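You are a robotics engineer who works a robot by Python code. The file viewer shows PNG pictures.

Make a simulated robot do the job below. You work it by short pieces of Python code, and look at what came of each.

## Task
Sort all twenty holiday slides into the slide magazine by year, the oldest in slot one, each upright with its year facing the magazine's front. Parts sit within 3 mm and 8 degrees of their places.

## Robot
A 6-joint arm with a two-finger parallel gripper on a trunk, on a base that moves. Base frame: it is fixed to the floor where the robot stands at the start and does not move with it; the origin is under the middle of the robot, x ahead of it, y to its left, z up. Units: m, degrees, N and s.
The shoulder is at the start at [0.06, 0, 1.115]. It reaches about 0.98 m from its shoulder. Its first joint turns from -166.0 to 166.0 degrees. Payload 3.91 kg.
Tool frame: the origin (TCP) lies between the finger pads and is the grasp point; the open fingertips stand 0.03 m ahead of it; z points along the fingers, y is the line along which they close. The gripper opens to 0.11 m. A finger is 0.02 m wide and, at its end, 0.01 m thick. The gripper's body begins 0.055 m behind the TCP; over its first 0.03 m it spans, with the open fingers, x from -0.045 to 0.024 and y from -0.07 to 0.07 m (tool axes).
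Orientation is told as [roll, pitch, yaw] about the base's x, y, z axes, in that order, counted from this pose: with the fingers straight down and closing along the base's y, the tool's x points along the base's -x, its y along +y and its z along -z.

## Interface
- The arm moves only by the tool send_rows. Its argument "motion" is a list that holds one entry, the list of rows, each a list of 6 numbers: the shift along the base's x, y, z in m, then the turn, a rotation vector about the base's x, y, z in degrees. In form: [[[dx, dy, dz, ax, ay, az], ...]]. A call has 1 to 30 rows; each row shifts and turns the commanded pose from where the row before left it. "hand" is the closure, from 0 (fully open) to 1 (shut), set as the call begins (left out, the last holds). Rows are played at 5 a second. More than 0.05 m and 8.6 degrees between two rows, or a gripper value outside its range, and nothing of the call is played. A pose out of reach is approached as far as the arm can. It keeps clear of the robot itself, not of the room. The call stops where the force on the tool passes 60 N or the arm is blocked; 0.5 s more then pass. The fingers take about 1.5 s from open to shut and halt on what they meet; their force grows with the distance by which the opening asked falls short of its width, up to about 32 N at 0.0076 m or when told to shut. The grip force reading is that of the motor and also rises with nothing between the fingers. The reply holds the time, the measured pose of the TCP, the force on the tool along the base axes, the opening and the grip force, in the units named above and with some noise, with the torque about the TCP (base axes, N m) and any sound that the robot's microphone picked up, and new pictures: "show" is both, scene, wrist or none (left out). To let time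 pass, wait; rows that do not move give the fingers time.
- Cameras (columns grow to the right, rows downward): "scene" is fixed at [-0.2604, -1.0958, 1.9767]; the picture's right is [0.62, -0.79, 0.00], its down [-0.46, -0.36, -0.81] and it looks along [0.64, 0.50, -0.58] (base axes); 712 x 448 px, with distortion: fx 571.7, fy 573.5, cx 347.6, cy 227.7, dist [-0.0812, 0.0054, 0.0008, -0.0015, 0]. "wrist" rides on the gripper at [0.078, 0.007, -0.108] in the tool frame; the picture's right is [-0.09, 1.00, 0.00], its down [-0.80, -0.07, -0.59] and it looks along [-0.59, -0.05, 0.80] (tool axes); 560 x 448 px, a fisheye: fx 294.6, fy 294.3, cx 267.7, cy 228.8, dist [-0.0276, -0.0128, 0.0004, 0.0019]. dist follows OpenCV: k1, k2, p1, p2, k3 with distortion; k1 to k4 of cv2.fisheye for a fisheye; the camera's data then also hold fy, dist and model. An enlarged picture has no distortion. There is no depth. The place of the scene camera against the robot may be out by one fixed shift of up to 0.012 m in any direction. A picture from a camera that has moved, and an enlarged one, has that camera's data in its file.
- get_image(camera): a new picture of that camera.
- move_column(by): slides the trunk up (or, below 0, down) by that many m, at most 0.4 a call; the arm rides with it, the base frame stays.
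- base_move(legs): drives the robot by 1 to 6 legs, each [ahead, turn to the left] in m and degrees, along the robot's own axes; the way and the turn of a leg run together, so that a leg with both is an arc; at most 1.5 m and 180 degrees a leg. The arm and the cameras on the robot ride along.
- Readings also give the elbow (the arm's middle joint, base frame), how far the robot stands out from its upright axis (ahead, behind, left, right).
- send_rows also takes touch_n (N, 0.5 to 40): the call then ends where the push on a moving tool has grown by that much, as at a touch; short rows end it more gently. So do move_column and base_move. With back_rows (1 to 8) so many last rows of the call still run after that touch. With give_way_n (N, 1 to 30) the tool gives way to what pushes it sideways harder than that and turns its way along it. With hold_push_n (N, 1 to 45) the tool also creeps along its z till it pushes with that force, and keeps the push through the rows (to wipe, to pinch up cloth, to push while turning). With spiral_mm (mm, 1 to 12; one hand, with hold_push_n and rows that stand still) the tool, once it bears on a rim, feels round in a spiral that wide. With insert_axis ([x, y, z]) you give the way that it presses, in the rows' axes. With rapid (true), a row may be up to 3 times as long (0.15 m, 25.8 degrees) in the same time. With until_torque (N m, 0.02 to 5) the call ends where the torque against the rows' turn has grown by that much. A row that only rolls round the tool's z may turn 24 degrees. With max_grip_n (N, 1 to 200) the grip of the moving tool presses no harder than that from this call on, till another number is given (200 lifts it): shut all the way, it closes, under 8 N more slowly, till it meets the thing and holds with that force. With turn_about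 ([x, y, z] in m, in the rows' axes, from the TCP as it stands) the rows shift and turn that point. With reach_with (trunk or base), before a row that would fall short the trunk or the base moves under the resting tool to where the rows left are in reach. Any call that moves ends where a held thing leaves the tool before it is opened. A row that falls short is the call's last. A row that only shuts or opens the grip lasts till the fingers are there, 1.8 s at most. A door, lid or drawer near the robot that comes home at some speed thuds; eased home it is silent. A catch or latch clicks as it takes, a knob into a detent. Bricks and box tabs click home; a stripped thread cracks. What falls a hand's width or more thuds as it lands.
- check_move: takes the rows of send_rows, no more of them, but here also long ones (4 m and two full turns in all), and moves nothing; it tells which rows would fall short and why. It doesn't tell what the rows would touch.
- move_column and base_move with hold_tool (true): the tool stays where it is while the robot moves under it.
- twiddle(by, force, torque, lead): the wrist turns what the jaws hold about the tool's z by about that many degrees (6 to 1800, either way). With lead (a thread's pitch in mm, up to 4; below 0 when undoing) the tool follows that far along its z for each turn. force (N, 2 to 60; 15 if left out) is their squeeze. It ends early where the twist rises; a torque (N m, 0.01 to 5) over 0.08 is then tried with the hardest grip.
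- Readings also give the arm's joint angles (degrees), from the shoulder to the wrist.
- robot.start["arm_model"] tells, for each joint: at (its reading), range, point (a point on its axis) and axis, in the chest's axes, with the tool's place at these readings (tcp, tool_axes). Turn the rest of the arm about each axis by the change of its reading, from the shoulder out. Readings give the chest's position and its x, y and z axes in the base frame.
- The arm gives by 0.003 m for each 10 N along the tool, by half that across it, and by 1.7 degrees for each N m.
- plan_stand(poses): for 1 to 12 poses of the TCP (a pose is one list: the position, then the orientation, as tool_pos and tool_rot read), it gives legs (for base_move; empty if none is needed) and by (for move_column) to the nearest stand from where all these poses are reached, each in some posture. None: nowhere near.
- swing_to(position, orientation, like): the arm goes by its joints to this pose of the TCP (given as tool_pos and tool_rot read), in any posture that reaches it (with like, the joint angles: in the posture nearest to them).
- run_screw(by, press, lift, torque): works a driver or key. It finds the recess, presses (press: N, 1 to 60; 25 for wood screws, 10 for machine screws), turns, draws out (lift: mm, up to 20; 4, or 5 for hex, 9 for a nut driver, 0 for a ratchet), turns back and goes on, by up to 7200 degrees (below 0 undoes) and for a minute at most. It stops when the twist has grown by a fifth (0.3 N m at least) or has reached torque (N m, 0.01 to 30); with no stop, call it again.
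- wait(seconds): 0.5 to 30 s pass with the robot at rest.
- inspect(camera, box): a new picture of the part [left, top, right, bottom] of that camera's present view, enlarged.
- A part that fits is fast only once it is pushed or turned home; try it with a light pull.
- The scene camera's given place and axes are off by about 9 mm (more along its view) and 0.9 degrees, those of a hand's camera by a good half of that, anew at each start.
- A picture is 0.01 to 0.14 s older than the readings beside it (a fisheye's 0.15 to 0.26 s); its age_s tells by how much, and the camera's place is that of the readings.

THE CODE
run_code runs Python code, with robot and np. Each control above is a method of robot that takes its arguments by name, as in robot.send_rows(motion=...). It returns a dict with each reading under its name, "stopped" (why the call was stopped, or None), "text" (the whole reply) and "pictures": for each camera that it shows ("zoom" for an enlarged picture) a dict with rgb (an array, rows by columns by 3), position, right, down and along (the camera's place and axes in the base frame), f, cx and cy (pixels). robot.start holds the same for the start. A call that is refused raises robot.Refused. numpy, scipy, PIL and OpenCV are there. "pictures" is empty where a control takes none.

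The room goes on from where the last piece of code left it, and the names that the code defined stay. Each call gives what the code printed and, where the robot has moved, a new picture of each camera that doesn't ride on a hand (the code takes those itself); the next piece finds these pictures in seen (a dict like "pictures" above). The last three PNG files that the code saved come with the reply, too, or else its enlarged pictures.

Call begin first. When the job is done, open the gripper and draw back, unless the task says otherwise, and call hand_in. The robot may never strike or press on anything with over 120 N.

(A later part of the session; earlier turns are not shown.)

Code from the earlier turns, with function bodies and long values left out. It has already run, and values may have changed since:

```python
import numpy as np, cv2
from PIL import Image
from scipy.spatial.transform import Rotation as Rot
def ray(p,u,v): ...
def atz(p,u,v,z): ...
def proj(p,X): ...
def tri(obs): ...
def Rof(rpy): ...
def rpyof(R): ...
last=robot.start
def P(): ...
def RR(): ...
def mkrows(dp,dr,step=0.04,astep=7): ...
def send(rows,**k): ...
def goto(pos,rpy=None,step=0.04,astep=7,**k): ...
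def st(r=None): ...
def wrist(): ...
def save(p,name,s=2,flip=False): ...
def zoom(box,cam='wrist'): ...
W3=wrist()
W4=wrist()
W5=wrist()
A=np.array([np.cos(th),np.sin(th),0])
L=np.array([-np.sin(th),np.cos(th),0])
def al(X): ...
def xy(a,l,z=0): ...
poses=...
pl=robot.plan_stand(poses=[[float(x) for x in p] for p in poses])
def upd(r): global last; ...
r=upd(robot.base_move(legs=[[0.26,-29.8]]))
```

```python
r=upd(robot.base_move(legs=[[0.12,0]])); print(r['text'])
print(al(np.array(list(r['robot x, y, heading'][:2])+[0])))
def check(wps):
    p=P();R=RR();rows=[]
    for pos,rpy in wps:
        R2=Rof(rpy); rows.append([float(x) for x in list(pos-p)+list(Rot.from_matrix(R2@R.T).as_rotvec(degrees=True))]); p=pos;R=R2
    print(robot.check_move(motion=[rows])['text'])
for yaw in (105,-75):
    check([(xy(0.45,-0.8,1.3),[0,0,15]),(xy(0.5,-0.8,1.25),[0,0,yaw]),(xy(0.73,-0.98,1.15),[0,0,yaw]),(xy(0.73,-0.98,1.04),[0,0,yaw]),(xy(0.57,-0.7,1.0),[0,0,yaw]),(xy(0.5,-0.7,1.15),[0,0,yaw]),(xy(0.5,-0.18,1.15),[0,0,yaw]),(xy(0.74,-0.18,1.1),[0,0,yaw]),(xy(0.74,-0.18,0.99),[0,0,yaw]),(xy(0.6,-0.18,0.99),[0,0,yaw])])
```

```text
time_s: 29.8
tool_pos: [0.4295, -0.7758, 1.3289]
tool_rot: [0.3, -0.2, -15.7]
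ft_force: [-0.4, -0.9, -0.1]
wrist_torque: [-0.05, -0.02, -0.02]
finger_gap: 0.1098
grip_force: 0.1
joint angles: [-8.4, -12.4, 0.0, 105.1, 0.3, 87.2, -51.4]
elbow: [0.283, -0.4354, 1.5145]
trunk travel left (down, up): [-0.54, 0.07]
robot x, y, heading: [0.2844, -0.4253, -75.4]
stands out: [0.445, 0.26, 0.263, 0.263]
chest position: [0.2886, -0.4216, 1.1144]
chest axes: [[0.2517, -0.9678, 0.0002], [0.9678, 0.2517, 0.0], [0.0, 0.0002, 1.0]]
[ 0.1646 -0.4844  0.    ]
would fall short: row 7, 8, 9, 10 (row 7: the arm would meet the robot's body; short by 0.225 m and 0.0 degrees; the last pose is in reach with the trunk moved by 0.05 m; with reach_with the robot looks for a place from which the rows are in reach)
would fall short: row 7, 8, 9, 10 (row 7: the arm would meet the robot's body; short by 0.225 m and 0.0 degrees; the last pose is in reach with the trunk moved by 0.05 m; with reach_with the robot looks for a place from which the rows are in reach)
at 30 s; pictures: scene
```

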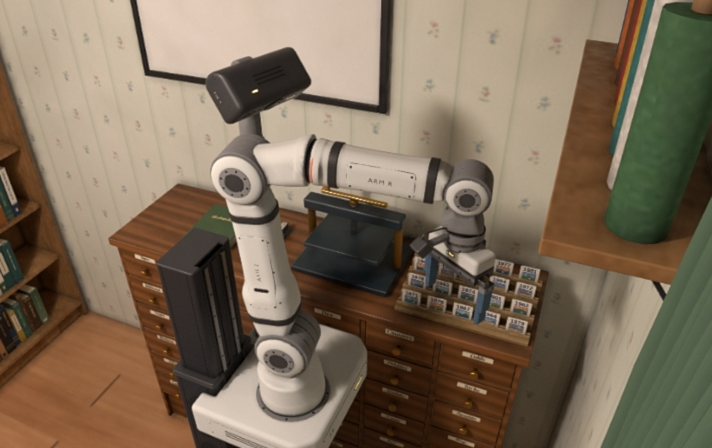

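```python
for a,z in [(0.55,1.12),(0.6,1.05),(0.6,1.3),(0.73,1.0),(0.73,1.3),(0.6,0.99)]:
    print(a,z,end=' ')
    check([(xy(0.45,-0.8,1.3),[0,0,15]),(xy(0.5,-0.8,1.25),[0,0,105]),(xy(a,-0.7,z),[0,0,105]),(xy(a,-0.18,z),[0,0,105])])
```

```text
0.55 1.12 would fall short: row 4 (row 4: the arm would meet the robot's body; short by 0.214 m and 0.0 degrees; no clear posture reaches the last pose from here; it does with the base -0.3 m ahead and 0.0 to the left; with reach_with the robot looks for a place from which the rows are in reach)
0.6 1.05 would fall short: row 4 (row 4: the arm would meet the robot's body; short by 0.208 m and 0.0 degrees; no clear posture reaches the last pose from here; it does with the base 0.1 m ahead and 0.0 to the left; it does with the tool turned by [-29.0, -8.0, 0.0] degrees about the base axes; with reach_with the robot looks for a place from which the rows are in reach)
0.6 1.3 would fall short: row 4 (row 4: the arm would meet the robot's body; short by 0.303 m and 0.0 degrees; no clear posture reaches the last pose from here; it does with the base -0.45 m ahead and 0.0 to the left; with reach_with the robot looks for a place from which the rows are in reach)
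0.73 1.0 every row is in reach
0.73 1.3 would fall short: row 4 (row 4: the arm would meet the robot's body; short by 0.163 m and 0.0 degrees; another posture of the arm reaches the last pose; with reach_with the robot looks for a place from which the rows are in reach)
0.6 0.99 would fall short: row 4 (row 4: the arm would meet the robot's body; short by 0.208 m and 0.0 degrees; the last pose is in reach with the trunk moved by 0.05 m; with reach_with the robot looks for a place from which the rows are in reach)
at 30 s; pictures: scene
```

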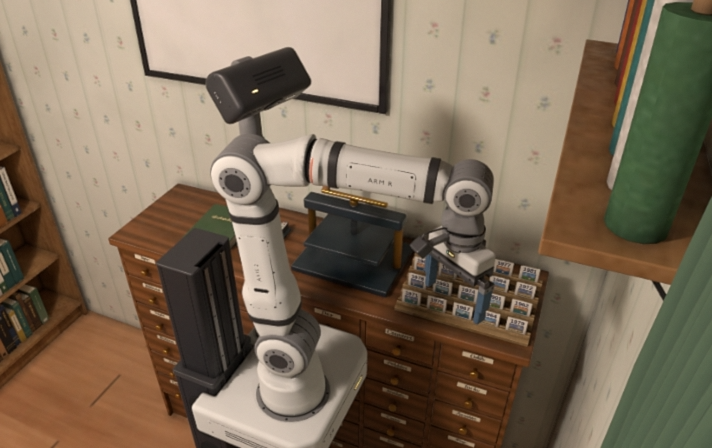

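```python
r=goto(xy(0.33,-0.9,1.15),[0,0,-45]); st(upd(robot.wait(seconds=0.5)))
W6=wrist(); save(W6,'a.png')
r=goto(xy(0.42,-0.88,1.2),[0,0,15]); st(upd(robot.wait(seconds=0.5)))
W7=wrist(); save(W7,'b.png')
```

```text
t 31.9 pos [0.5522, -0.7851, 1.1504] rot [-0.3, -0.1, -45.1] F [0.0, -0.2, 0.4] T [0.01, 0.01, -0.03] gap 0.1098 grip 0.0
t 34.6 pos [0.6331, -0.7425, 1.1993] rot [0.1, 0.1, 15.0] F [-0.5, 0.3, -0.4] T [-0.02, -0.03, -0.01] gap 0.1098 grip 0.1
at 35 s; pictures: scene, a.png, b.png
```

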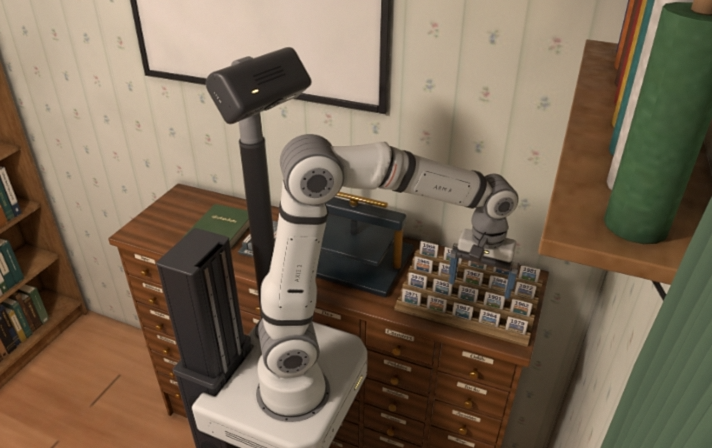

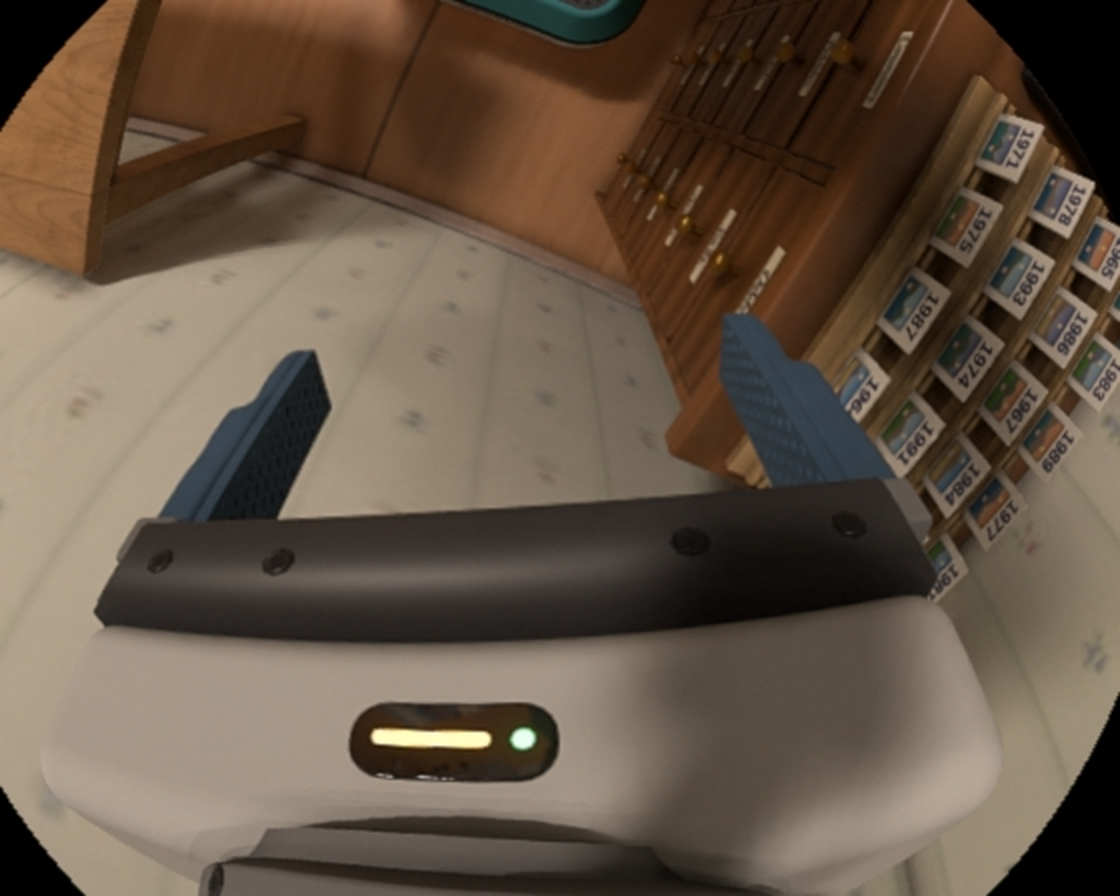

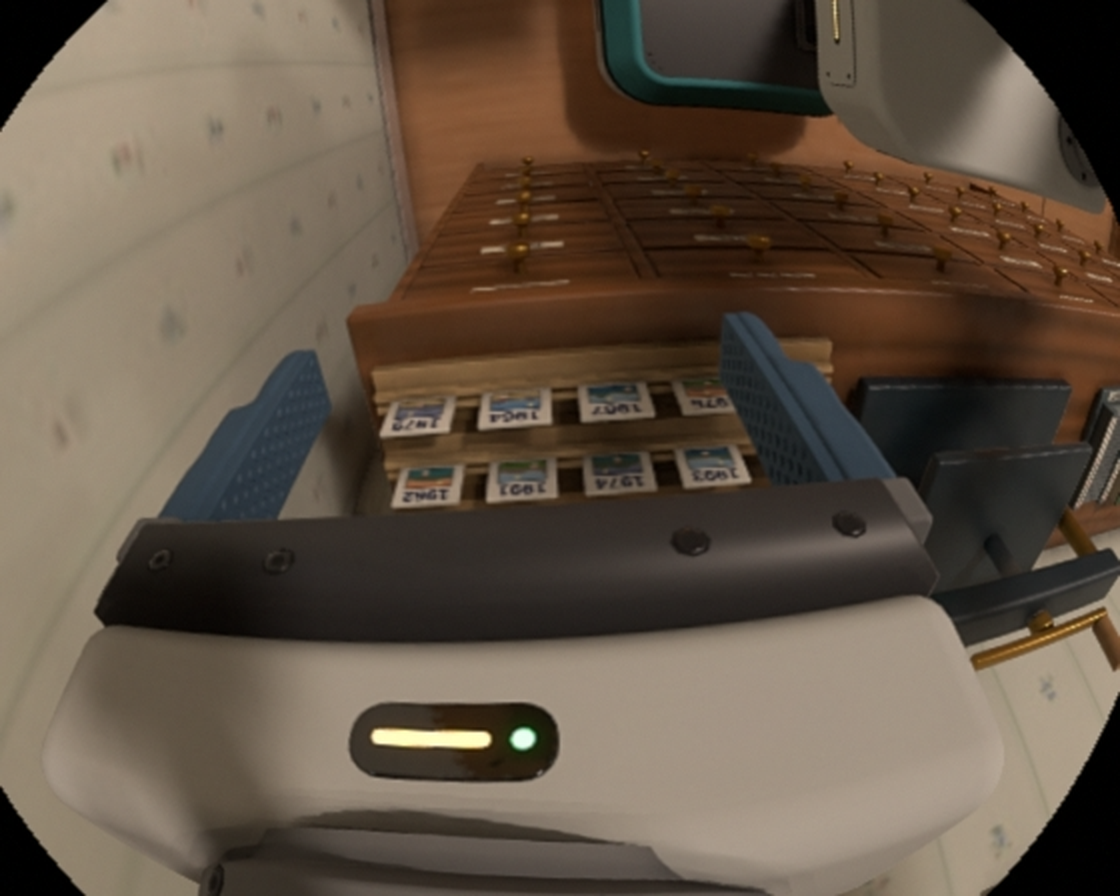

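```python
for z in (0.05,0.15,0.25):
    print(z,[al(atz(W7,u/2,v/2,z))[:2] for u,v in [(598,20),(603,75),(625,97),(655,106),(750,112),(825,117)]])
    print('  ',[al(atz(W6,u/2,v/2,z))[:2] for u,v in [(450,3),(560,42),(590,45),(620,35),(645,5)]])
for a,b in [((622,158),(528,160)),((678,60),(645,154)),((720,264),(520,251)),((845,52),(760,244))]:
    X,e=tri([(W6,a[0]/2,a[1]/2),(W7,b[0]/2,b[1]/2)]); print(al(X),e)
X,e=tri([(W6,596/2,194/2),(W7,477/2,164/2)]); print(al(X),e)
X,e=tri([(W6,975/2,76/2),(W7,830/2,342/2)]); print(al(X),e)
X,e=tri([(W6,727/2,462/2),(W7,374/2,372/2)]); print(al(X),e)
r=goto(xy(0.42,-0.62,1.2),[0,15,15]); st(upd(robot.wait(seconds=0.5)))
W8=wrist(); save(W8,'a.png')
```

```text
0.05 [array([ 0.192 , -0.7307]), array([ 0.3179, -0.7299]), array([ 0.3683, -0.6879]), array([ 0.3888, -0.6261]), array([ 0.3939, -0.416 ]), array([ 0.3872, -0.2308])]
   [array([ 0.0625, -0.7282]), array([ 0.2935, -0.7241]), array([ 0.3477, -0.7038]), array([ 0.3893, -0.6559]), array([ 0.4025, -0.5701])]
0.15 [array([ 0.2039, -0.7419]), array([ 0.3198, -0.7412]), array([ 0.3662, -0.7025]), array([ 0.3851, -0.6456]), array([ 0.3898, -0.4522]), array([ 0.3836, -0.2817])]
   [array([ 0.082 , -0.7365]), array([ 0.2938, -0.7327]), array([ 0.3436, -0.7141]), array([ 0.3818, -0.6702]), array([ 0.3938, -0.5915])]
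0.25 [array([ 0.2158, -0.7532]), array([ 0.3217, -0.7525]), array([ 0.3641, -0.7171]), array([ 0.3813, -0.6652]), array([ 0.3856, -0.4885]), array([ 0.38  , -0.3327])]
   [array([ 0.1015, -0.7448]), array([ 0.2942, -0.7414]), array([ 0.3395, -0.7244]), array([ 0.3742, -0.6845]), array([ 0.3851, -0.6129])]
[ 0.482  -0.8897  0.198 ] [array([-1.4,  0.8]), array([1.4, 0.6])]
[ 0.4732 -0.6834  0.26  ] [array([-1.4,  0.9]), array([1.6, 0.6])]
[ 0.4857 -0.8932  0.8117] [array([-1.9,  0.9]), array([1.8, 0.9])]
[ 0.4888 -0.673   0.8036] [array([-1.8,  1.2]), array([2.1, 0.7])]
[ 0.5091 -1.0053 -0.0329] [array([-1.7,  1.1]), array([1.9, 0.7])]
[ 0.5425 -0.6417  0.903 ] [array([-1.1,  0.8]), array([1.4, 0.5])]
[ 0.5529 -1.019   0.8877] [array([-2.2,  1. ]), array([2.1, 1. ])]
t 37.2 pos [0.5669, -0.4886, 1.1992] rot [0.0, 15.0, 15.4] F [-0.4, 0.2, -0.2] T [0.02, 0.02, 0.01] gap 0.1098 grip 0.2
at 37 s; pictures: scene, a.png
```

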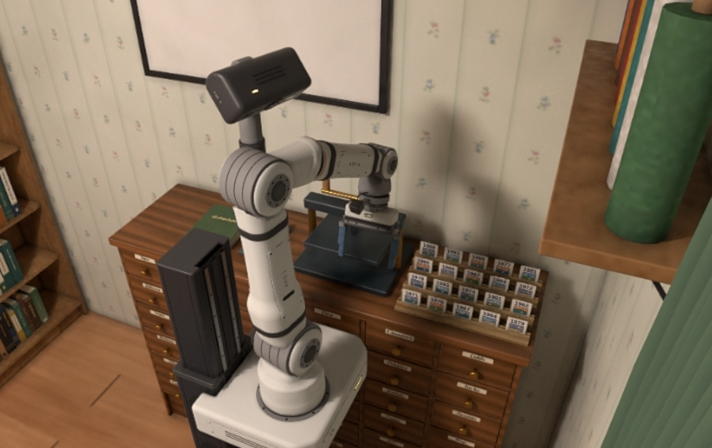

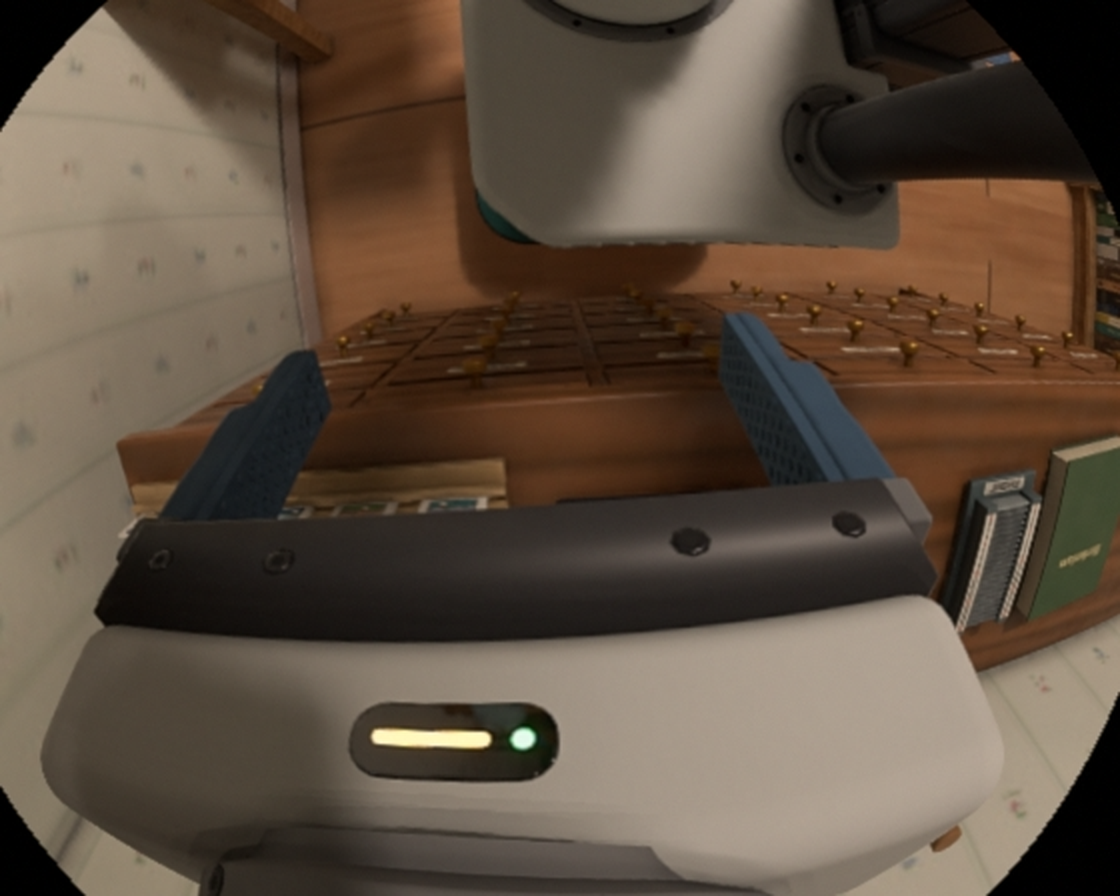

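```python
def bp():
    x,y,h=last['robot x, y, heading']; c=last['chest position']
    print('base',al(np.array([x,y,0]))[:2],h-15,'chest',al(np.array(c))[:2])
r=goto(xy(0.2,-0.86,1.32),[0,0,15]); st()
r=upd(robot.base_move(legs=[[0,10.4],[-0.17,0],[0,-10]])); bp()
```

```text
t 39.4 pos [0.4158, -0.7796, 1.3206] rot [0.2, -0.2, 14.8] F [0.7, 0.1, -0.2] T [-0.02, -0.03, 0.02] gap 0.1098 grip 0.1
base [ 0.1387 -0.31  ] -89.7 chest [ 0.1412 -0.3143]
at 43 s; pictures: scene
```

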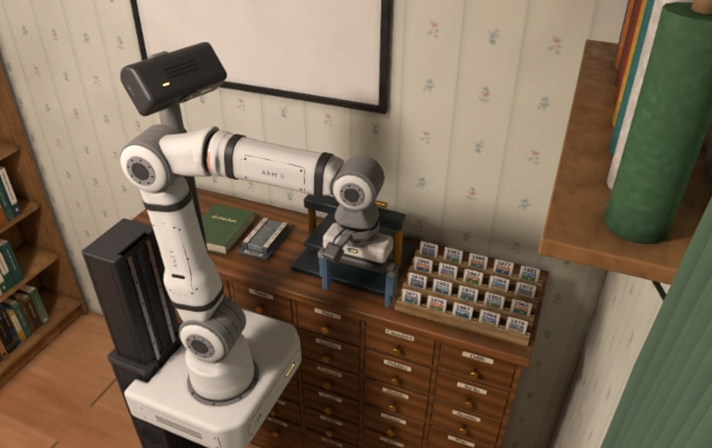

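```python
r=upd(robot.base_move(legs=[[0,-1.0],[0.145,0]])); bp()
```

```text
base [ 0.1407 -0.4614] -90.9 chest [ 0.1395 -0.4612]
at 45 s; pictures: scene
```

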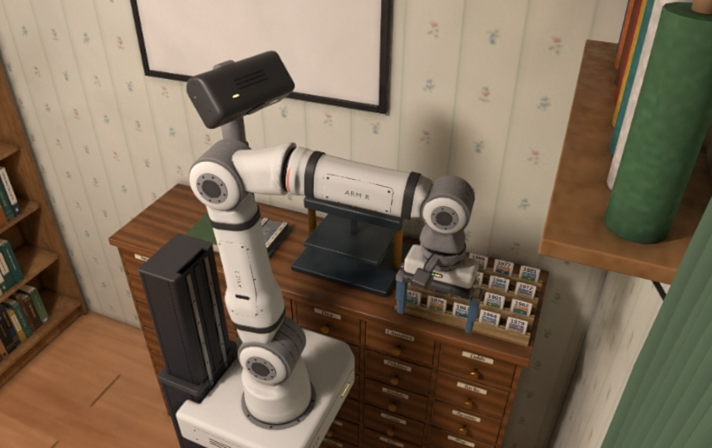

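```python
r=upd(robot.base_move(legs=[[0,20]])); bp()
r=upd(robot.base_move(legs=[[0,17]])); bp(); st()
print(al(P()))
for a,z in [(0.53,1.12),(0.6,1.05),(0.6,1.3),(0.73,1.0),(0.73,1.3),(0.6,0.99)]:
    print(a,z,end=' ')
    check([(xy(0.5,-0.8,1.25),[0,0,105]),(xy(a,-0.7,z),[0,0,105]),(xy(a,-0.18,z),[0,0,105])])
check([(xy(0.5,-0.8,1.25),[0,0,105]),(xy(0.73,-0.98,1.15),[0,0,105]),(xy(0.73,-0.98,1.03),[0,0,105])])
```

```text
base [ 0.1432 -0.4582] -70.7 chest [ 0.1401 -0.4609]
base [ 0.1389 -0.4596] -54.2 chest [ 0.1393 -0.4625]
t 49.0 pos [0.568, -0.6267, 1.3225] rot [0.2, 0.0, 50.9] F [0.1, 0.0, 0.2] T [-0.03, 0.04, -0.01] gap 0.1098 grip 0.0
[ 0.3864 -0.7524  1.3225]
0.53 1.12 every row is in reach
0.6 1.05 every row is in reach
0.6 1.3 every row is in reach
0.73 1.0 every row is in reach
0.73 1.3 every row is in reach
0.6 0.99 every row is in reach
every row is in reach
at 49 s; pictures: scene
```

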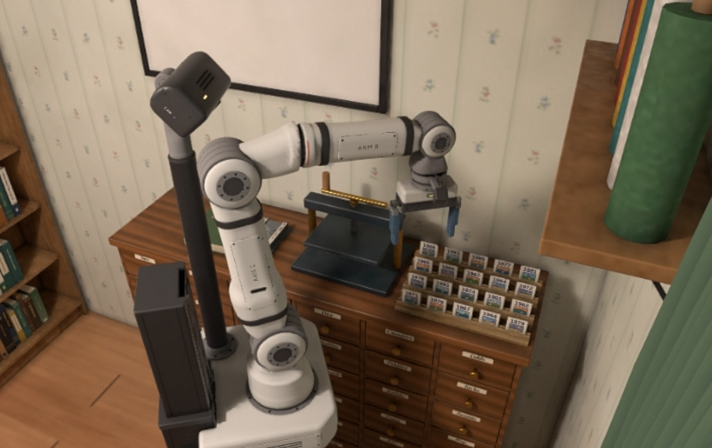

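```python
def settle(t=0.5): return upd(robot.wait(seconds=t))
r=goto(xy(0.62,-0.83,1.3),[0,0,15]); 
ps=[]
for i in range(8):
    r=settle(); ps.append(list(r['tool_pos'])+list(r['tool_rot']))
print(np.array(ps))
W9=wrist(); save(W9,'a.png')
print({a:b for a,b in W9.items() if a!='rgb'})
Z=zoom([150,100,390,260]); print({a:b for a,b in Z.items() if a!='rgb'}); save(Z,'b.png',1.5)
r=goto(xy(0.62,-0.47,1.35),[0,0,15]); settle()
W10=wrist(); save(W10,'c.png')
```

```text
[[ 0.8123 -0.642   1.2981  0.     -0.2    14.8   ]
 [ 0.8123 -0.642   1.298   0.     -0.2    14.8   ]
 [ 0.8123 -0.642   1.298   0.     -0.2    14.8   ]
 [ 0.8123 -0.642   1.298   0.     -0.2    14.8   ]
 [ 0.8123 -0.642   1.298   0.     -0.2    14.8   ]
 [ 0.8123 -0.642   1.298   0.     -0.2    14.8   ]
 [ 0.8123 -0.642   1.298   0.     -0.2    14.8   ]
 [ 0.8123 -0.642   1.298   0.     -0.2    14.8   ]]
{'position': array([ 0.7354, -0.6538,  1.4055]), 'right': array([-0.1713,  0.9852,  0.0008]), 'down': array([0.7903, 0.137 , 0.5973]), 'along': array([ 0.5884,  0.103 , -0.802 ]), 'f': 294.6, 'cx': 267.7, 'cy': 228.8, 'fy': 294.3, 'dist': array([-0.0276, -0.0128,  0.0004,  0.0019]), 'model': 'fisheye', 'age_s': 0.181}
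{'position': array([ 0.7354, -0.6538,  1.4055]), 'right': array([-0.1713,  0.9852,  0.0008]), 'down': array([0.7903, 0.137 , 0.5973]), 'along': array([ 0.5884,  0.103 , -0.802 ]), 'f': 594.4, 'cx': 273.5, 'cy': 396.9, 'age_s': 0.181}
at 59 s; pictures: scene, a.png, b.png, c.png
```

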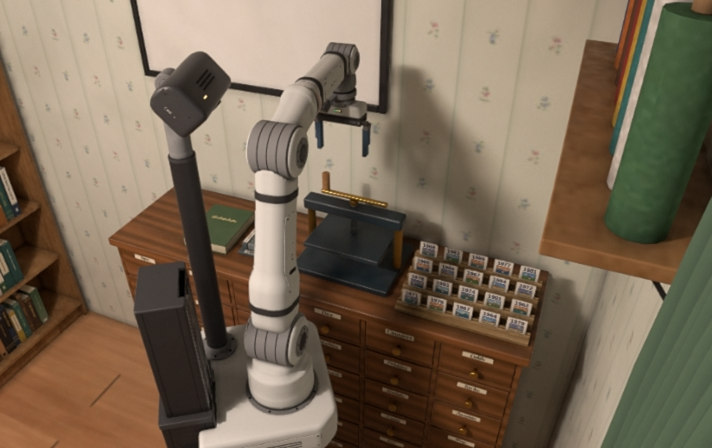

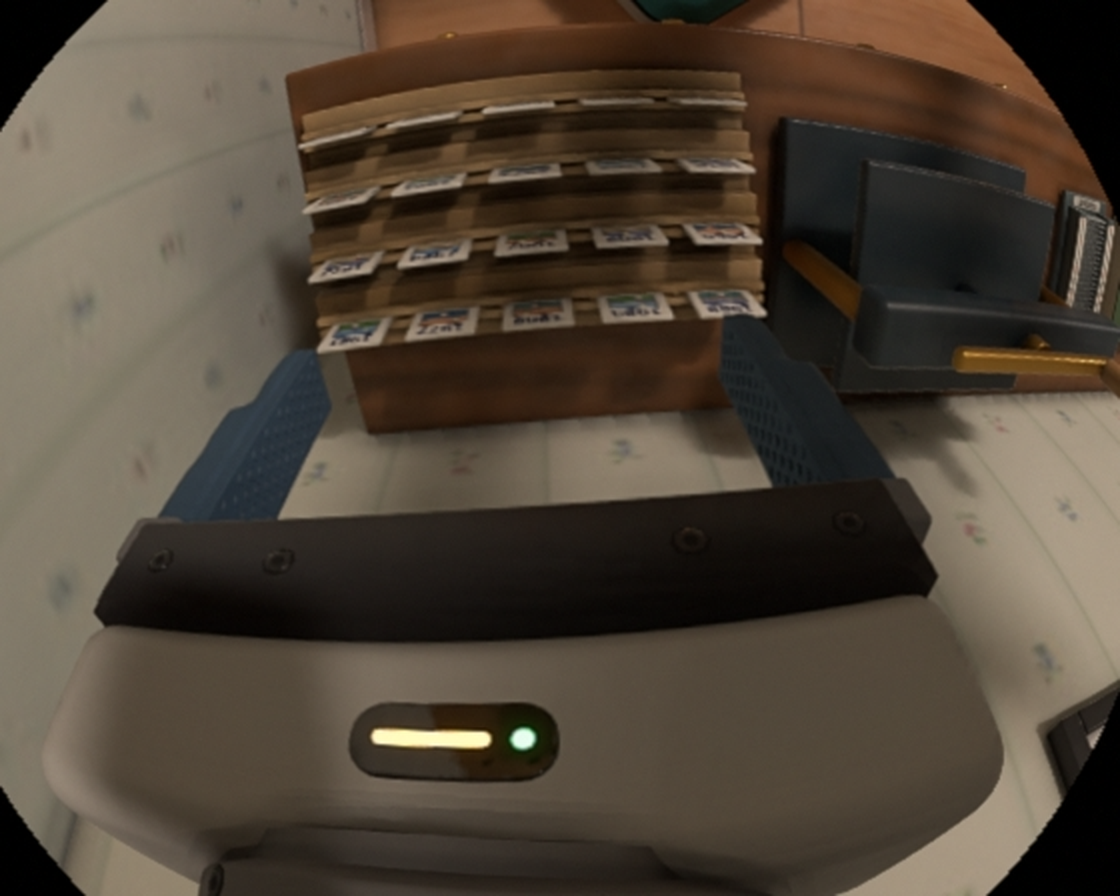

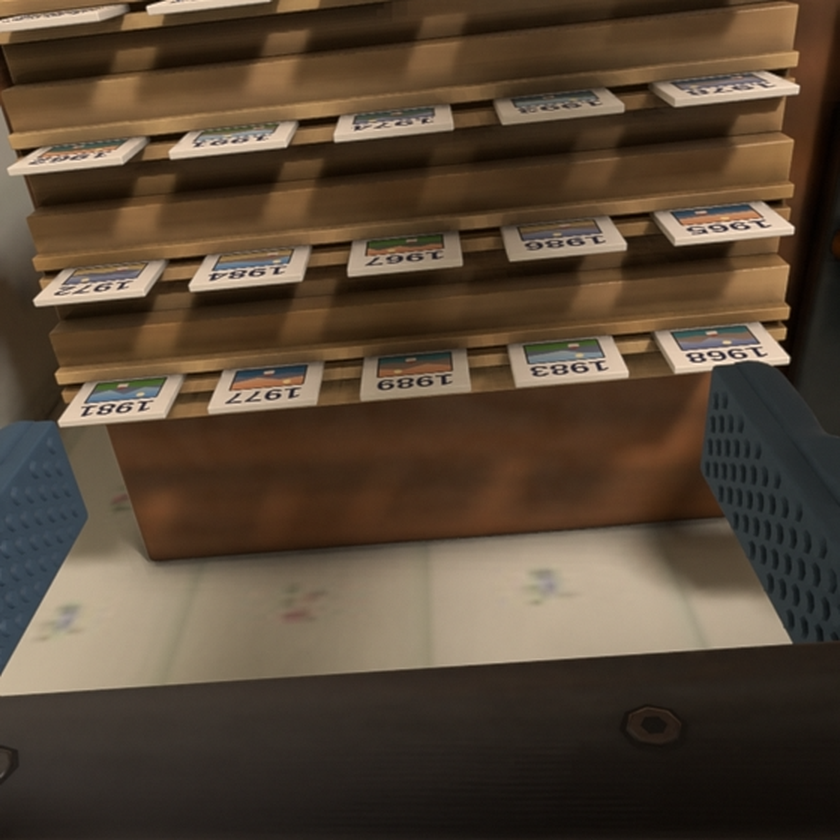

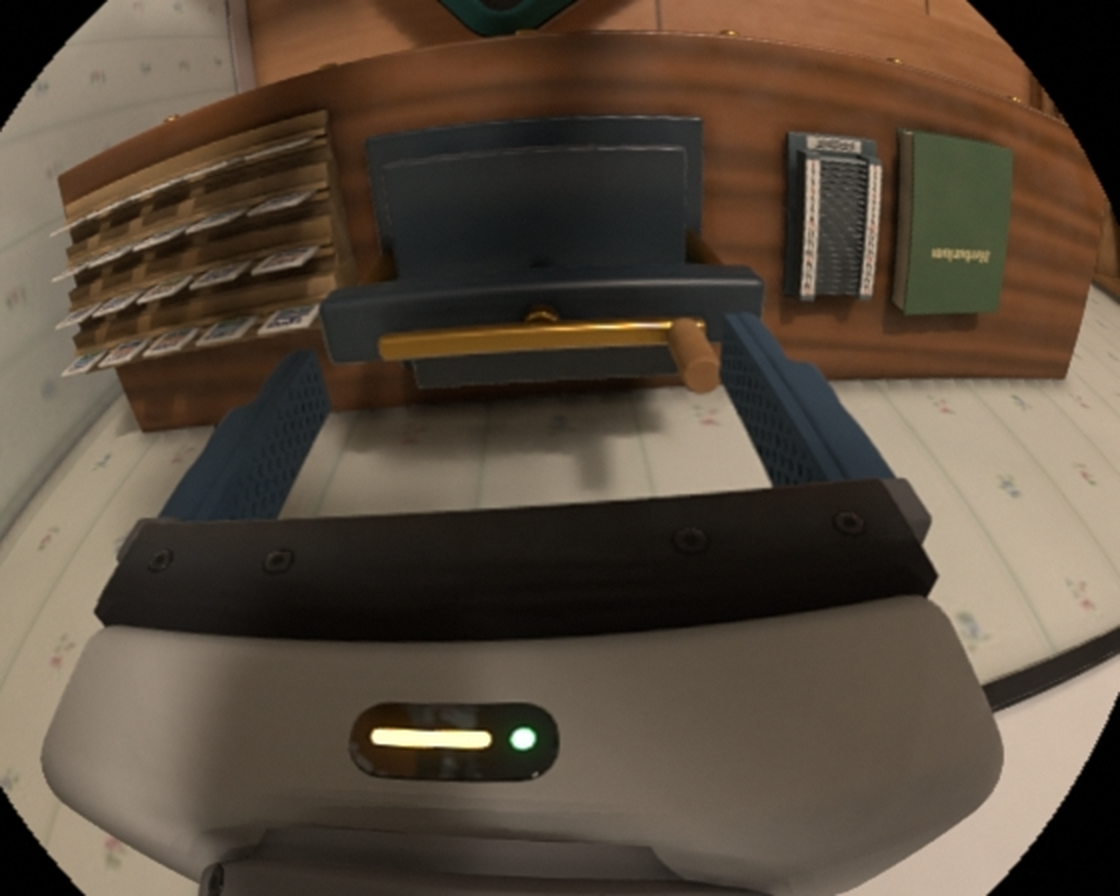

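```python
r=goto(xy(0.60,-0.25,1.33),[0,0,15]); settle()
W11=wrist(); save(W11,'a.png')
def T2(*o):
    X,e=tri([(p,u/2,v/2) for p,u,v in o]); print(al(X),np.round(np.abs(e).max(),1)); return X
T2((W9,955,360),(W10,380,348))
T2((W9,880,305),(W10,325,303))
T2((W9,783,119),(W10,367,139))
T2((W9,866,160),(W10,382,165))
T2((W9,740,75),(W10,327,111))
T2((W9,766,315),(W10,320,322))
T2((W9,318,350),(W10,62,375))
```

```text
[ 0.6881 -0.5737  1.1374] 0.1
[ 0.6669 -0.6182  1.1012] 1.0
[ 0.5686 -0.6194  0.9268] 0.1
[ 0.5877 -0.586   1.0121] 0.2
[ 0.5327 -0.6552  0.9211] 0.3
[ 0.7121 -0.6637  1.0157] 0.6
[ 0.7092 -1.001   1.0235] 0.1
at 62 s; pictures: scene, a.png
```

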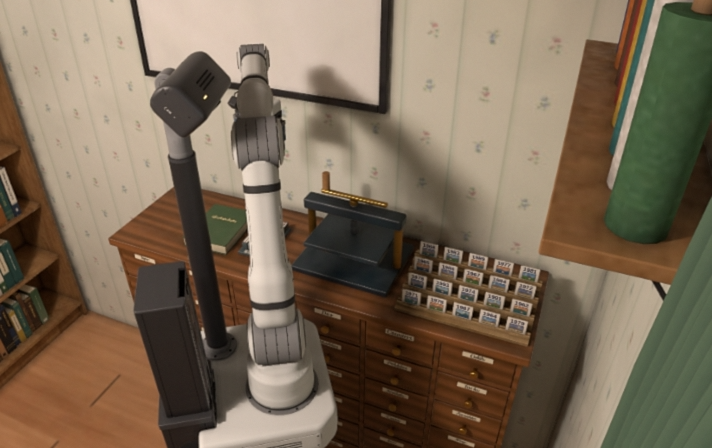

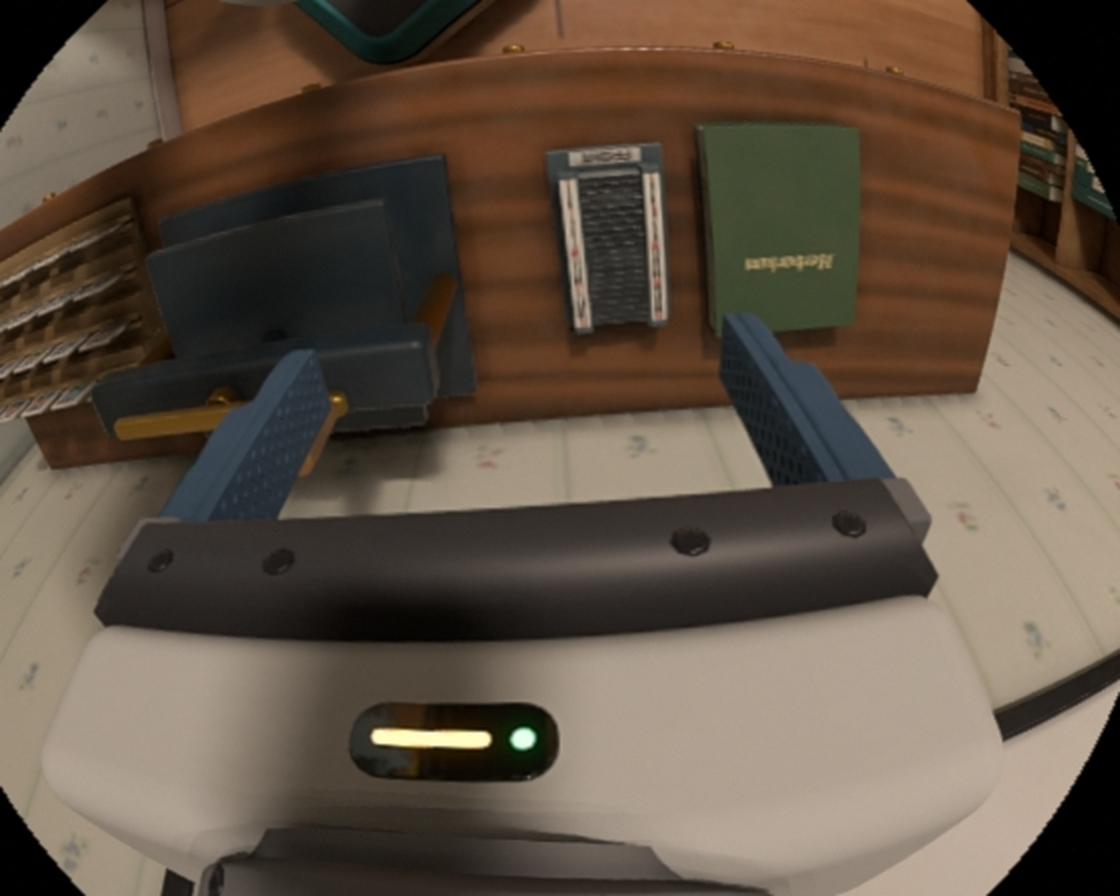

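```python
def cam_now():
    # nominal wrist camera from the latest tool reading
    R=RR(); 
    return dict(W9,position=P()+R@CAM_T,right=R@CAM_R[:,0],down=R@CAM_R[:,1],along=R@CAM_R[:,2])
w=wrist(); R=RR()
CAM_T=R.T@(w['position']-P()); CAM_R=R.T@np.stack([w['right'],w['down'],w['along']],1)
print(CAM_T,CAM_R)
def zoom_pts(X,pad=6,minsz=90):
    uv=proj(cam_now(),np.array(X)); lo=uv.min(0)-pad; hi=uv.max(0)+pad
    c=(lo+hi)/2; h=max((hi-lo).max(),minsz)/2
    box=[max(0,c[0]-h),max(0,c[1]-h),min(559,c[0]+h),min(447,c[1]+h)]
    z=zoom(box); z['tp']=P(); z['tr']=np.array(last['tool_rot']); z['q']=last['joint angles']
    return z
magpts=[xy(a,l,0.955) for a in (0.575,0.75) for l in (-0.235,-0.135)]
CAL=[]
for (a,l,z,rpy) in [(0.67,-0.185,1.10,[0,0,15]),(0.71,-0.185,1.03,[0,0,15]),(0.70,-0.15,1.06,[0,0,60]),(0.67,-0.185,1.10,[0,0,105]),(0.67,-0.185,1.02,[0,0,105]),(0.62,-0.185,1.04,[0,0,105]),(0.72,-0.185,1.04,[0,0,105]),(0.67,-0.12,1.04,[0,0,105])]:
    goto(xy(a,l,z),rpy); settle(); st()
    CAL.append(zoom_pts(magpts))
def sheet(ims,name,n=4,s=350):
    ims=[cv2.resize(i['rgb'] if isinstance(i,dict) else i,(s,s),interpolation=cv2.INTER_AREA) for i in ims]
    while len(ims)%n: ims.append(np.zeros_like(ims[0]))
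    Image.fromarray(np.vstack([np.hstack(ims[i:i+n]) for i in range(0,len(ims),n)])).save(name)
sheet(CAL,'a.png'); print([(c['f'],c['rgb'].shape) for c in CAL])
save(CAL[4],'b.png',1.5)
```

```text
[ 0.0797  0.0071 -0.1081] [[-0.0842 -0.8009 -0.5929]
 [ 0.9965 -0.0667 -0.0513]
 [ 0.0014 -0.5951  0.8036]]
t 64.0 pos [0.6948, -0.0061, 1.1003] rot [-0.4, 0.0, 14.7] F [-0.1, -0.1, -0.8] T [-0.02, -0.02, 0.01] gap 0.1098 grip 0.0
t 65.6 pos [0.7329, 0.0053, 1.0294] rot [0.1, 0.1, 15.3] F [-0.2, -1.1, 0.2] T [0.01, -0.04, 0.01] gap 0.1098 grip 0.1
t 67.9 pos [0.7163, 0.0354, 1.062] rot [-0.1, 0.1, 59.9] F [-0.8, 0.5, 0.0] T [0.01, 0.03, 0.02] gap 0.1098 grip 0.1
t 70.2 pos [0.6939, -0.0055, 1.1011] rot [0.0, -0.1, 105.1] F [0.3, -0.2, 0.0] T [0.0, -0.03, 0.0] gap 0.1098 grip 0.0
t 71.8 pos [0.6951, -0.0051, 1.0199] rot [0.0, -0.1, 105.1] F [-0.3, 0.0, -0.8] T [-0.01, 0.01, -0.04] gap 0.1098 grip 0.1
t 73.2 pos [0.6474, -0.0174, 1.0388] rot [0.2, 0.0, 105.1] F [-0.3, 0.0, -0.6] T [-0.01, 0.0, -0.01] gap 0.1098 grip 0.0
t 74.8 pos [0.744, 0.0083, 1.0392] rot [0.3, 0.0, 105.1] F [-0.2, -0.1, -0.6] T [0.01, 0.03, -0.03] gap 0.1098 grip 0.1
t 76.4 pos [0.677, 0.0585, 1.0419] rot [-0.2, -0.2, 104.7] F [-0.1, 0.4, 0.4] T [0.01, 0.02, 0.01] gap 0.1098 grip 0.0
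[(617.2, (560, 560, 3)), (415.8, (560, 560, 3)), (431.1, (560, 560, 3)), (591.8, (560, 560, 3)), (398.2, (560, 560, 3)), (442.0, (560, 560, 3)), (430.6, (560, 560, 3)), (397.3, (560, 560, 3))]
at 76 s; pictures: scene, a.png, b.png
```

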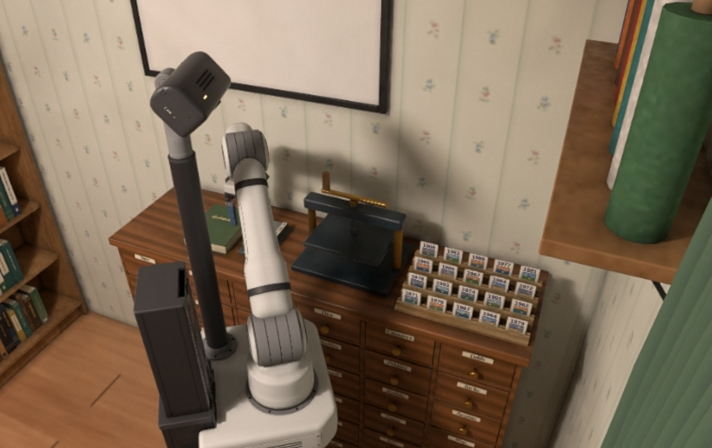

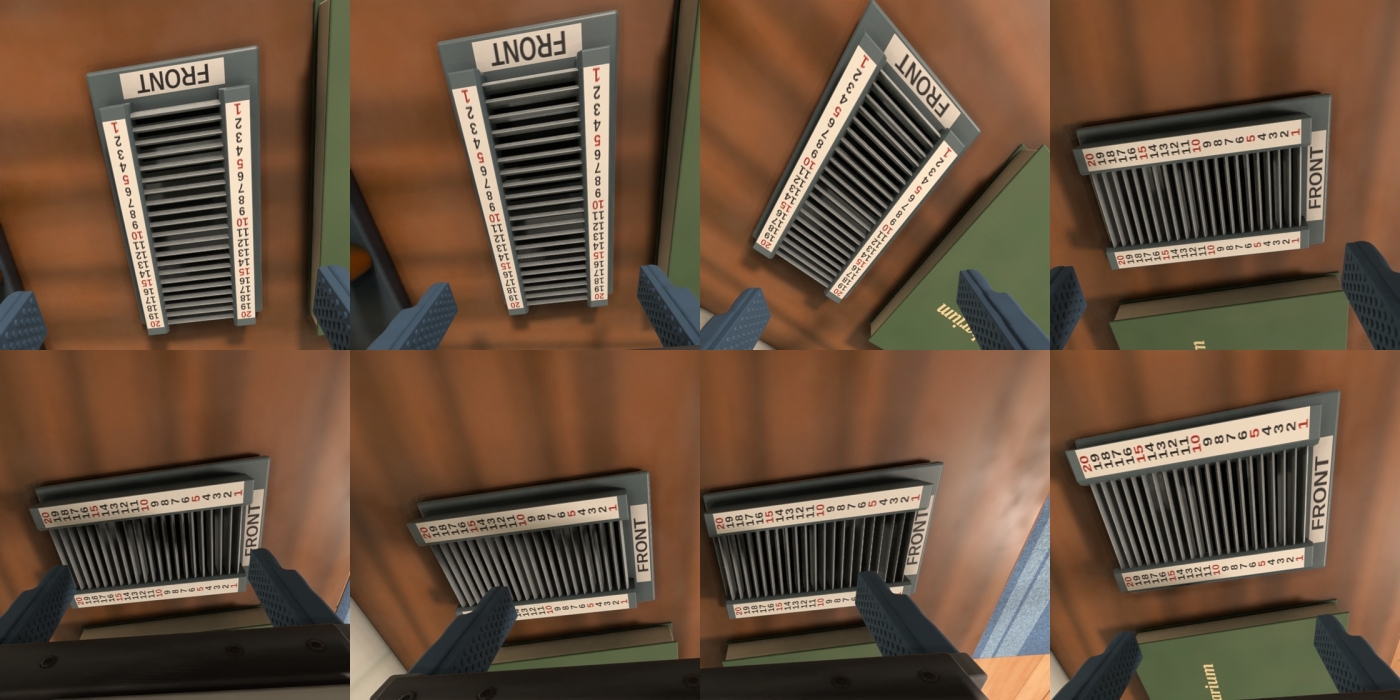

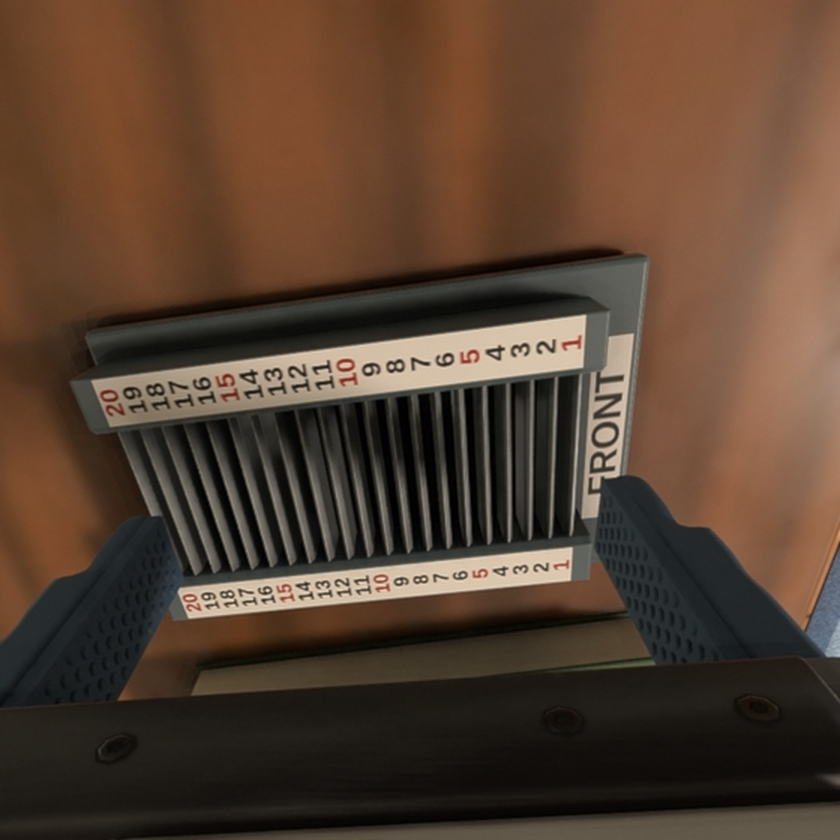

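```python
for (a,l,z,rpy) in [(0.66,-0.185,1.08,[0,0,150]),(0.63,-0.185,1.06,[0,0,195]),(0.67,-0.185,1.10,[0,0,105]),(0.67,-0.185,1.08,[0,0,15]),(0.68,-0.21,1.06,[0,0,-35]),(0.67,-0.22,1.06,[0,0,-75]),(0.67,-0.185,1.12,[0,0,-75])]:
    goto(xy(a,l,z),rpy); settle(); st()
    CAL.append(zoom_pts(magpts))
for c in CAL:
    R=Rof(c['tr']); Rc=np.stack([c['right'],c['down'],c['along']],1)
    print(R.T@(c['position']-c['tp']), Rot.from_matrix(R.T@Rc@CAM_R.T).as_rotvec(degrees=True), c['q'])
sheet(CAL[8:],'a.png')
print(robot.get_image(camera='wrist').keys())
```

```text
t 78.7 pos [0.6869, -0.0089, 1.0786] rot [0.0, 0.1, 150.0] F [-0.9, -0.7, 0.6] T [-0.02, 0.01, -0.02] gap 0.1098 grip 0.3
t 81.0 pos [0.6547, -0.0174, 1.0602] rot [-0.1, 0.1, -164.9] F [-0.4, -0.2, -0.1] T [0.01, -0.02, 0.0] gap 0.1098 grip 0.1
t 84.5 pos [0.6967, -0.005, 1.1004] rot [-0.1, 0.0, 104.9] F [0.1, 0.2, -0.1] T [-0.03, -0.01, 0.01] gap 0.1098 grip 0.1
t 88.0 pos [0.6934, -0.0051, 1.08] rot [0.2, 0.1, 15.1] F [-0.6, -0.1, -0.9] T [-0.01, -0.02, -0.01] gap 0.1098 grip 0.0
t 90.5 pos [0.7111, -0.0266, 1.0578] rot [-0.2, -0.1, -35.2] F [1.1, 0.1, -0.2] T [0.01, -0.05, -0.01] gap 0.1098 grip 0.0
t 92.6 pos [0.704, -0.0389, 1.0622] rot [-0.2, -0.2, -74.9] F [-0.3, 0.7, 0.1] T [-0.02, -0.04, -0.01] gap 0.1098 grip 0.0
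t 93.9 pos [0.6955, -0.0054, 1.1196] rot [0.2, 0.1, -74.9] F [-1.0, 0.0, 0.3] T [0.02, -0.01, 0.0] gap 0.1098 grip 0.0
[ 0.0779  0.0075 -0.1058] [-0.1015 -0.062   0.0588] [-87.8, 32.0, 0.0, 84.3, -0.4, 63.9, 33.9]
[ 0.0777  0.0064 -0.1088] [-0.1012  0.1181  0.2184] [-85.6, 40.8, 0.0, 80.1, 0.1, 59.1, 31.0]
[ 0.0777  0.0078 -0.1072] [-0.263   0.0362  0.2915] [-88.7, 40.4, 0.0, 75.6, 0.0, 64.1, -10.5]
[ 0.0777  0.0068 -0.106 ] [ 0.0558 -0.0524  0.2106] [-87.7, 31.8, 0.0, 84.4, 0.1, 63.6, -56.8]
[ 0.0769  0.0061 -0.1075] [-0.1059 -0.0735  0.2695] [-87.7, 37.1, 0.0, 88.9, 0.1, 53.9, -56.8]
[ 0.0771  0.0063 -0.1084] [-0.1659  0.1316  0.2577] [-90.5, 30.7, 0.0, 96.8, 0.1, 52.7, -54.0]
[ 0.0774  0.0075 -0.1082] [0.0274 0.1194 0.1803] [-85.2, 41.6, 0.0, 77.1, 0.1, 61.5, -59.3]
[ 0.079   0.007  -0.1075] [0.0617 0.1412 0.3337] [-92.7, 40.5, 0.0, 78.8, -0.1, 60.4, -51.2]
[ 0.0781  0.0083 -0.1074] [-0.06    0.0165  0.3557] [-88.0, 31.9, 0.0, 87.9, 0.1, 60.1, -101.3]
[ 0.0805  0.005  -0.1072] [-0.1927  0.1022  0.2647] [-89.9, 29.8, 0.0, 94.6, 0.0, 55.4, -144.6]
[ 0.0768  0.008  -0.1076] [-0.0497 -0.008   0.2674] [-87.7, 32.0, 0.0, 84.1, 0.0, 63.8, -56.5]
[ 0.0768  0.0075 -0.1061] [-0.1129  0.016   0.3793] [-87.7, 33.1, 0.0, 85.8, 0.2, 61.1, 33.3]
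[ 0.0792  0.0085 -0.1084] [-0.0725  0.0418  0.2609] [-85.2, 33.9, 0.0, 87.8, -0.2, 58.5, 81.2]
[ 0.0788  0.0082 -0.108 ] [-0.1386  0.1502  0.1447] [-84.7, 31.9, 0.0, 90.8, 0.0, 57.5, 120.2]
[ 0.0797  0.0078 -0.109 ] [-0.1702  0.0194  0.178 ] [-87.7, 30.9, 0.0, 82.8, -0.1, 66.1, 123.1]
dict_keys(['stopped', 'text', 'taken', 'pictures'])
at 94 s; pictures: scene, a.png
```

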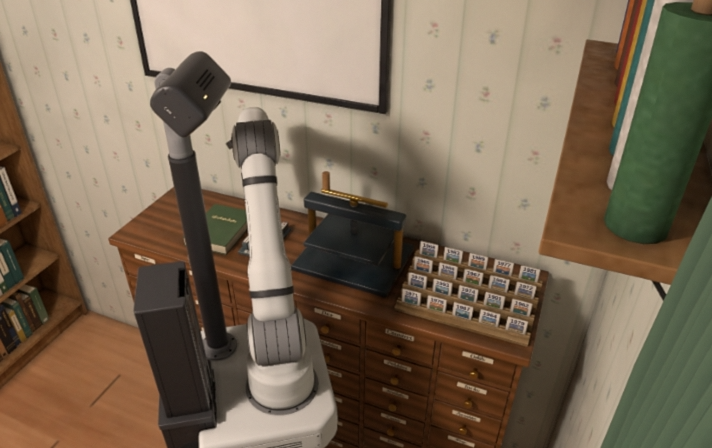

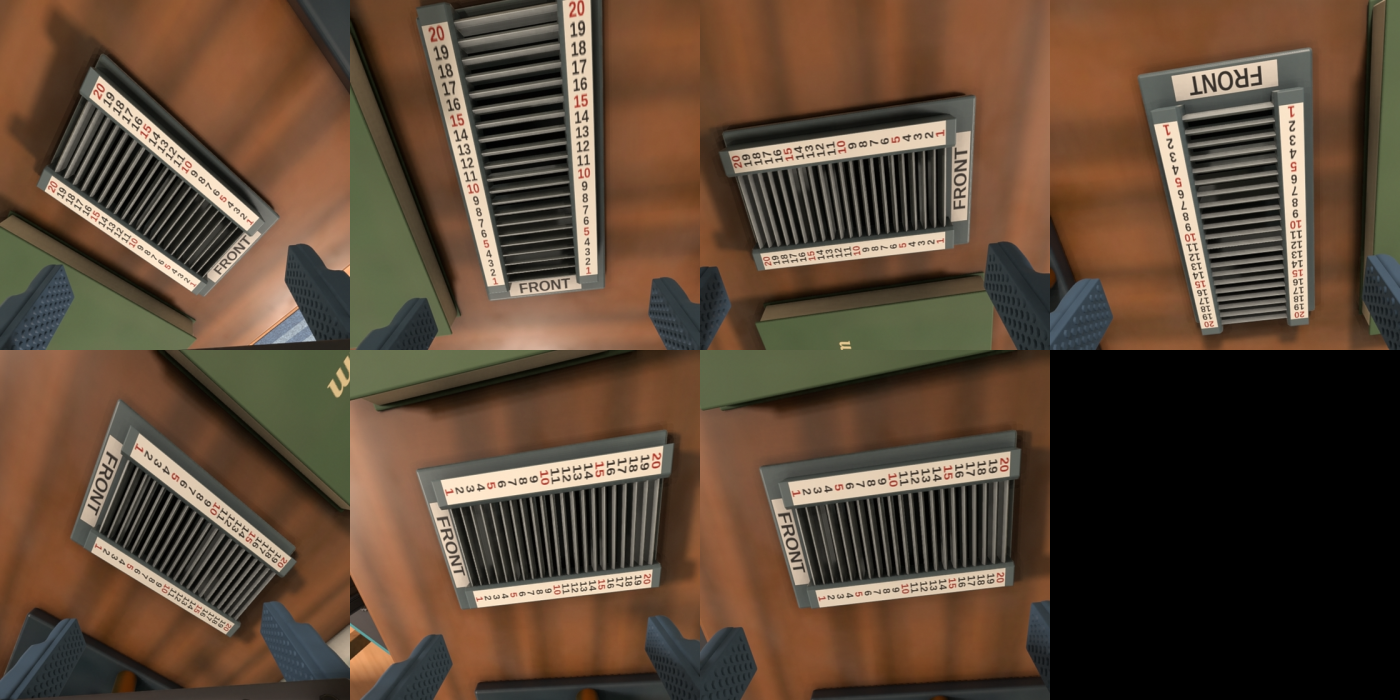

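```python
from scipy.optimize import least_squares
from scipy.ndimage import map_coordinates
HE=np.zeros(6)  # rotvec(rad), shift, in camera frame
def fix(p,he=None):
    he=HE if he is None else he
    Rc=np.stack([p['right'],p['down'],p['along']],1)
    Rn=Rc@Rot.from_rotvec(he[:3]).as_matrix()
    return dict(p,position=p['position']+Rc@he[3:6],right=Rn[:,0],down=Rn[:,1],along=Rn[:,2])
def rect(p,O,U,V,nu,nv,res):
    # image whose pixel (row i, col j) is O+U*j*res+V*i*res
    j,i=np.meshgrid(np.arange(nu),np.arange(nv))
    X=O+(j.reshape(-1,1)*res)*U+(i.reshape(-1,1)*res)*V
    uv=proj(p,X).astype(np.float32).reshape(nv,nu,2)
    return cv2.remap(p['rgb'],uv[...,0],uv[...,1],cv2.INTER_CUBIC)
ZS=0.955; res=0.0002
O=xy(0.76,-0.125,ZS)
ims=[rect(fix(c),O,-L,-A,600,1000,res) for c in CAL]
Image.fromarray(np.vstack([np.hstack([cv2.resize(i,(240,400)) for i in (ims+[ims[0]*0]*3)[k:k+6]]) for k in (0,6,12)])).save('a.png')
Image.fromarray(ims[0]).save('b.png')
```

```text
at 94 s; pictures: a.png, b.png
```

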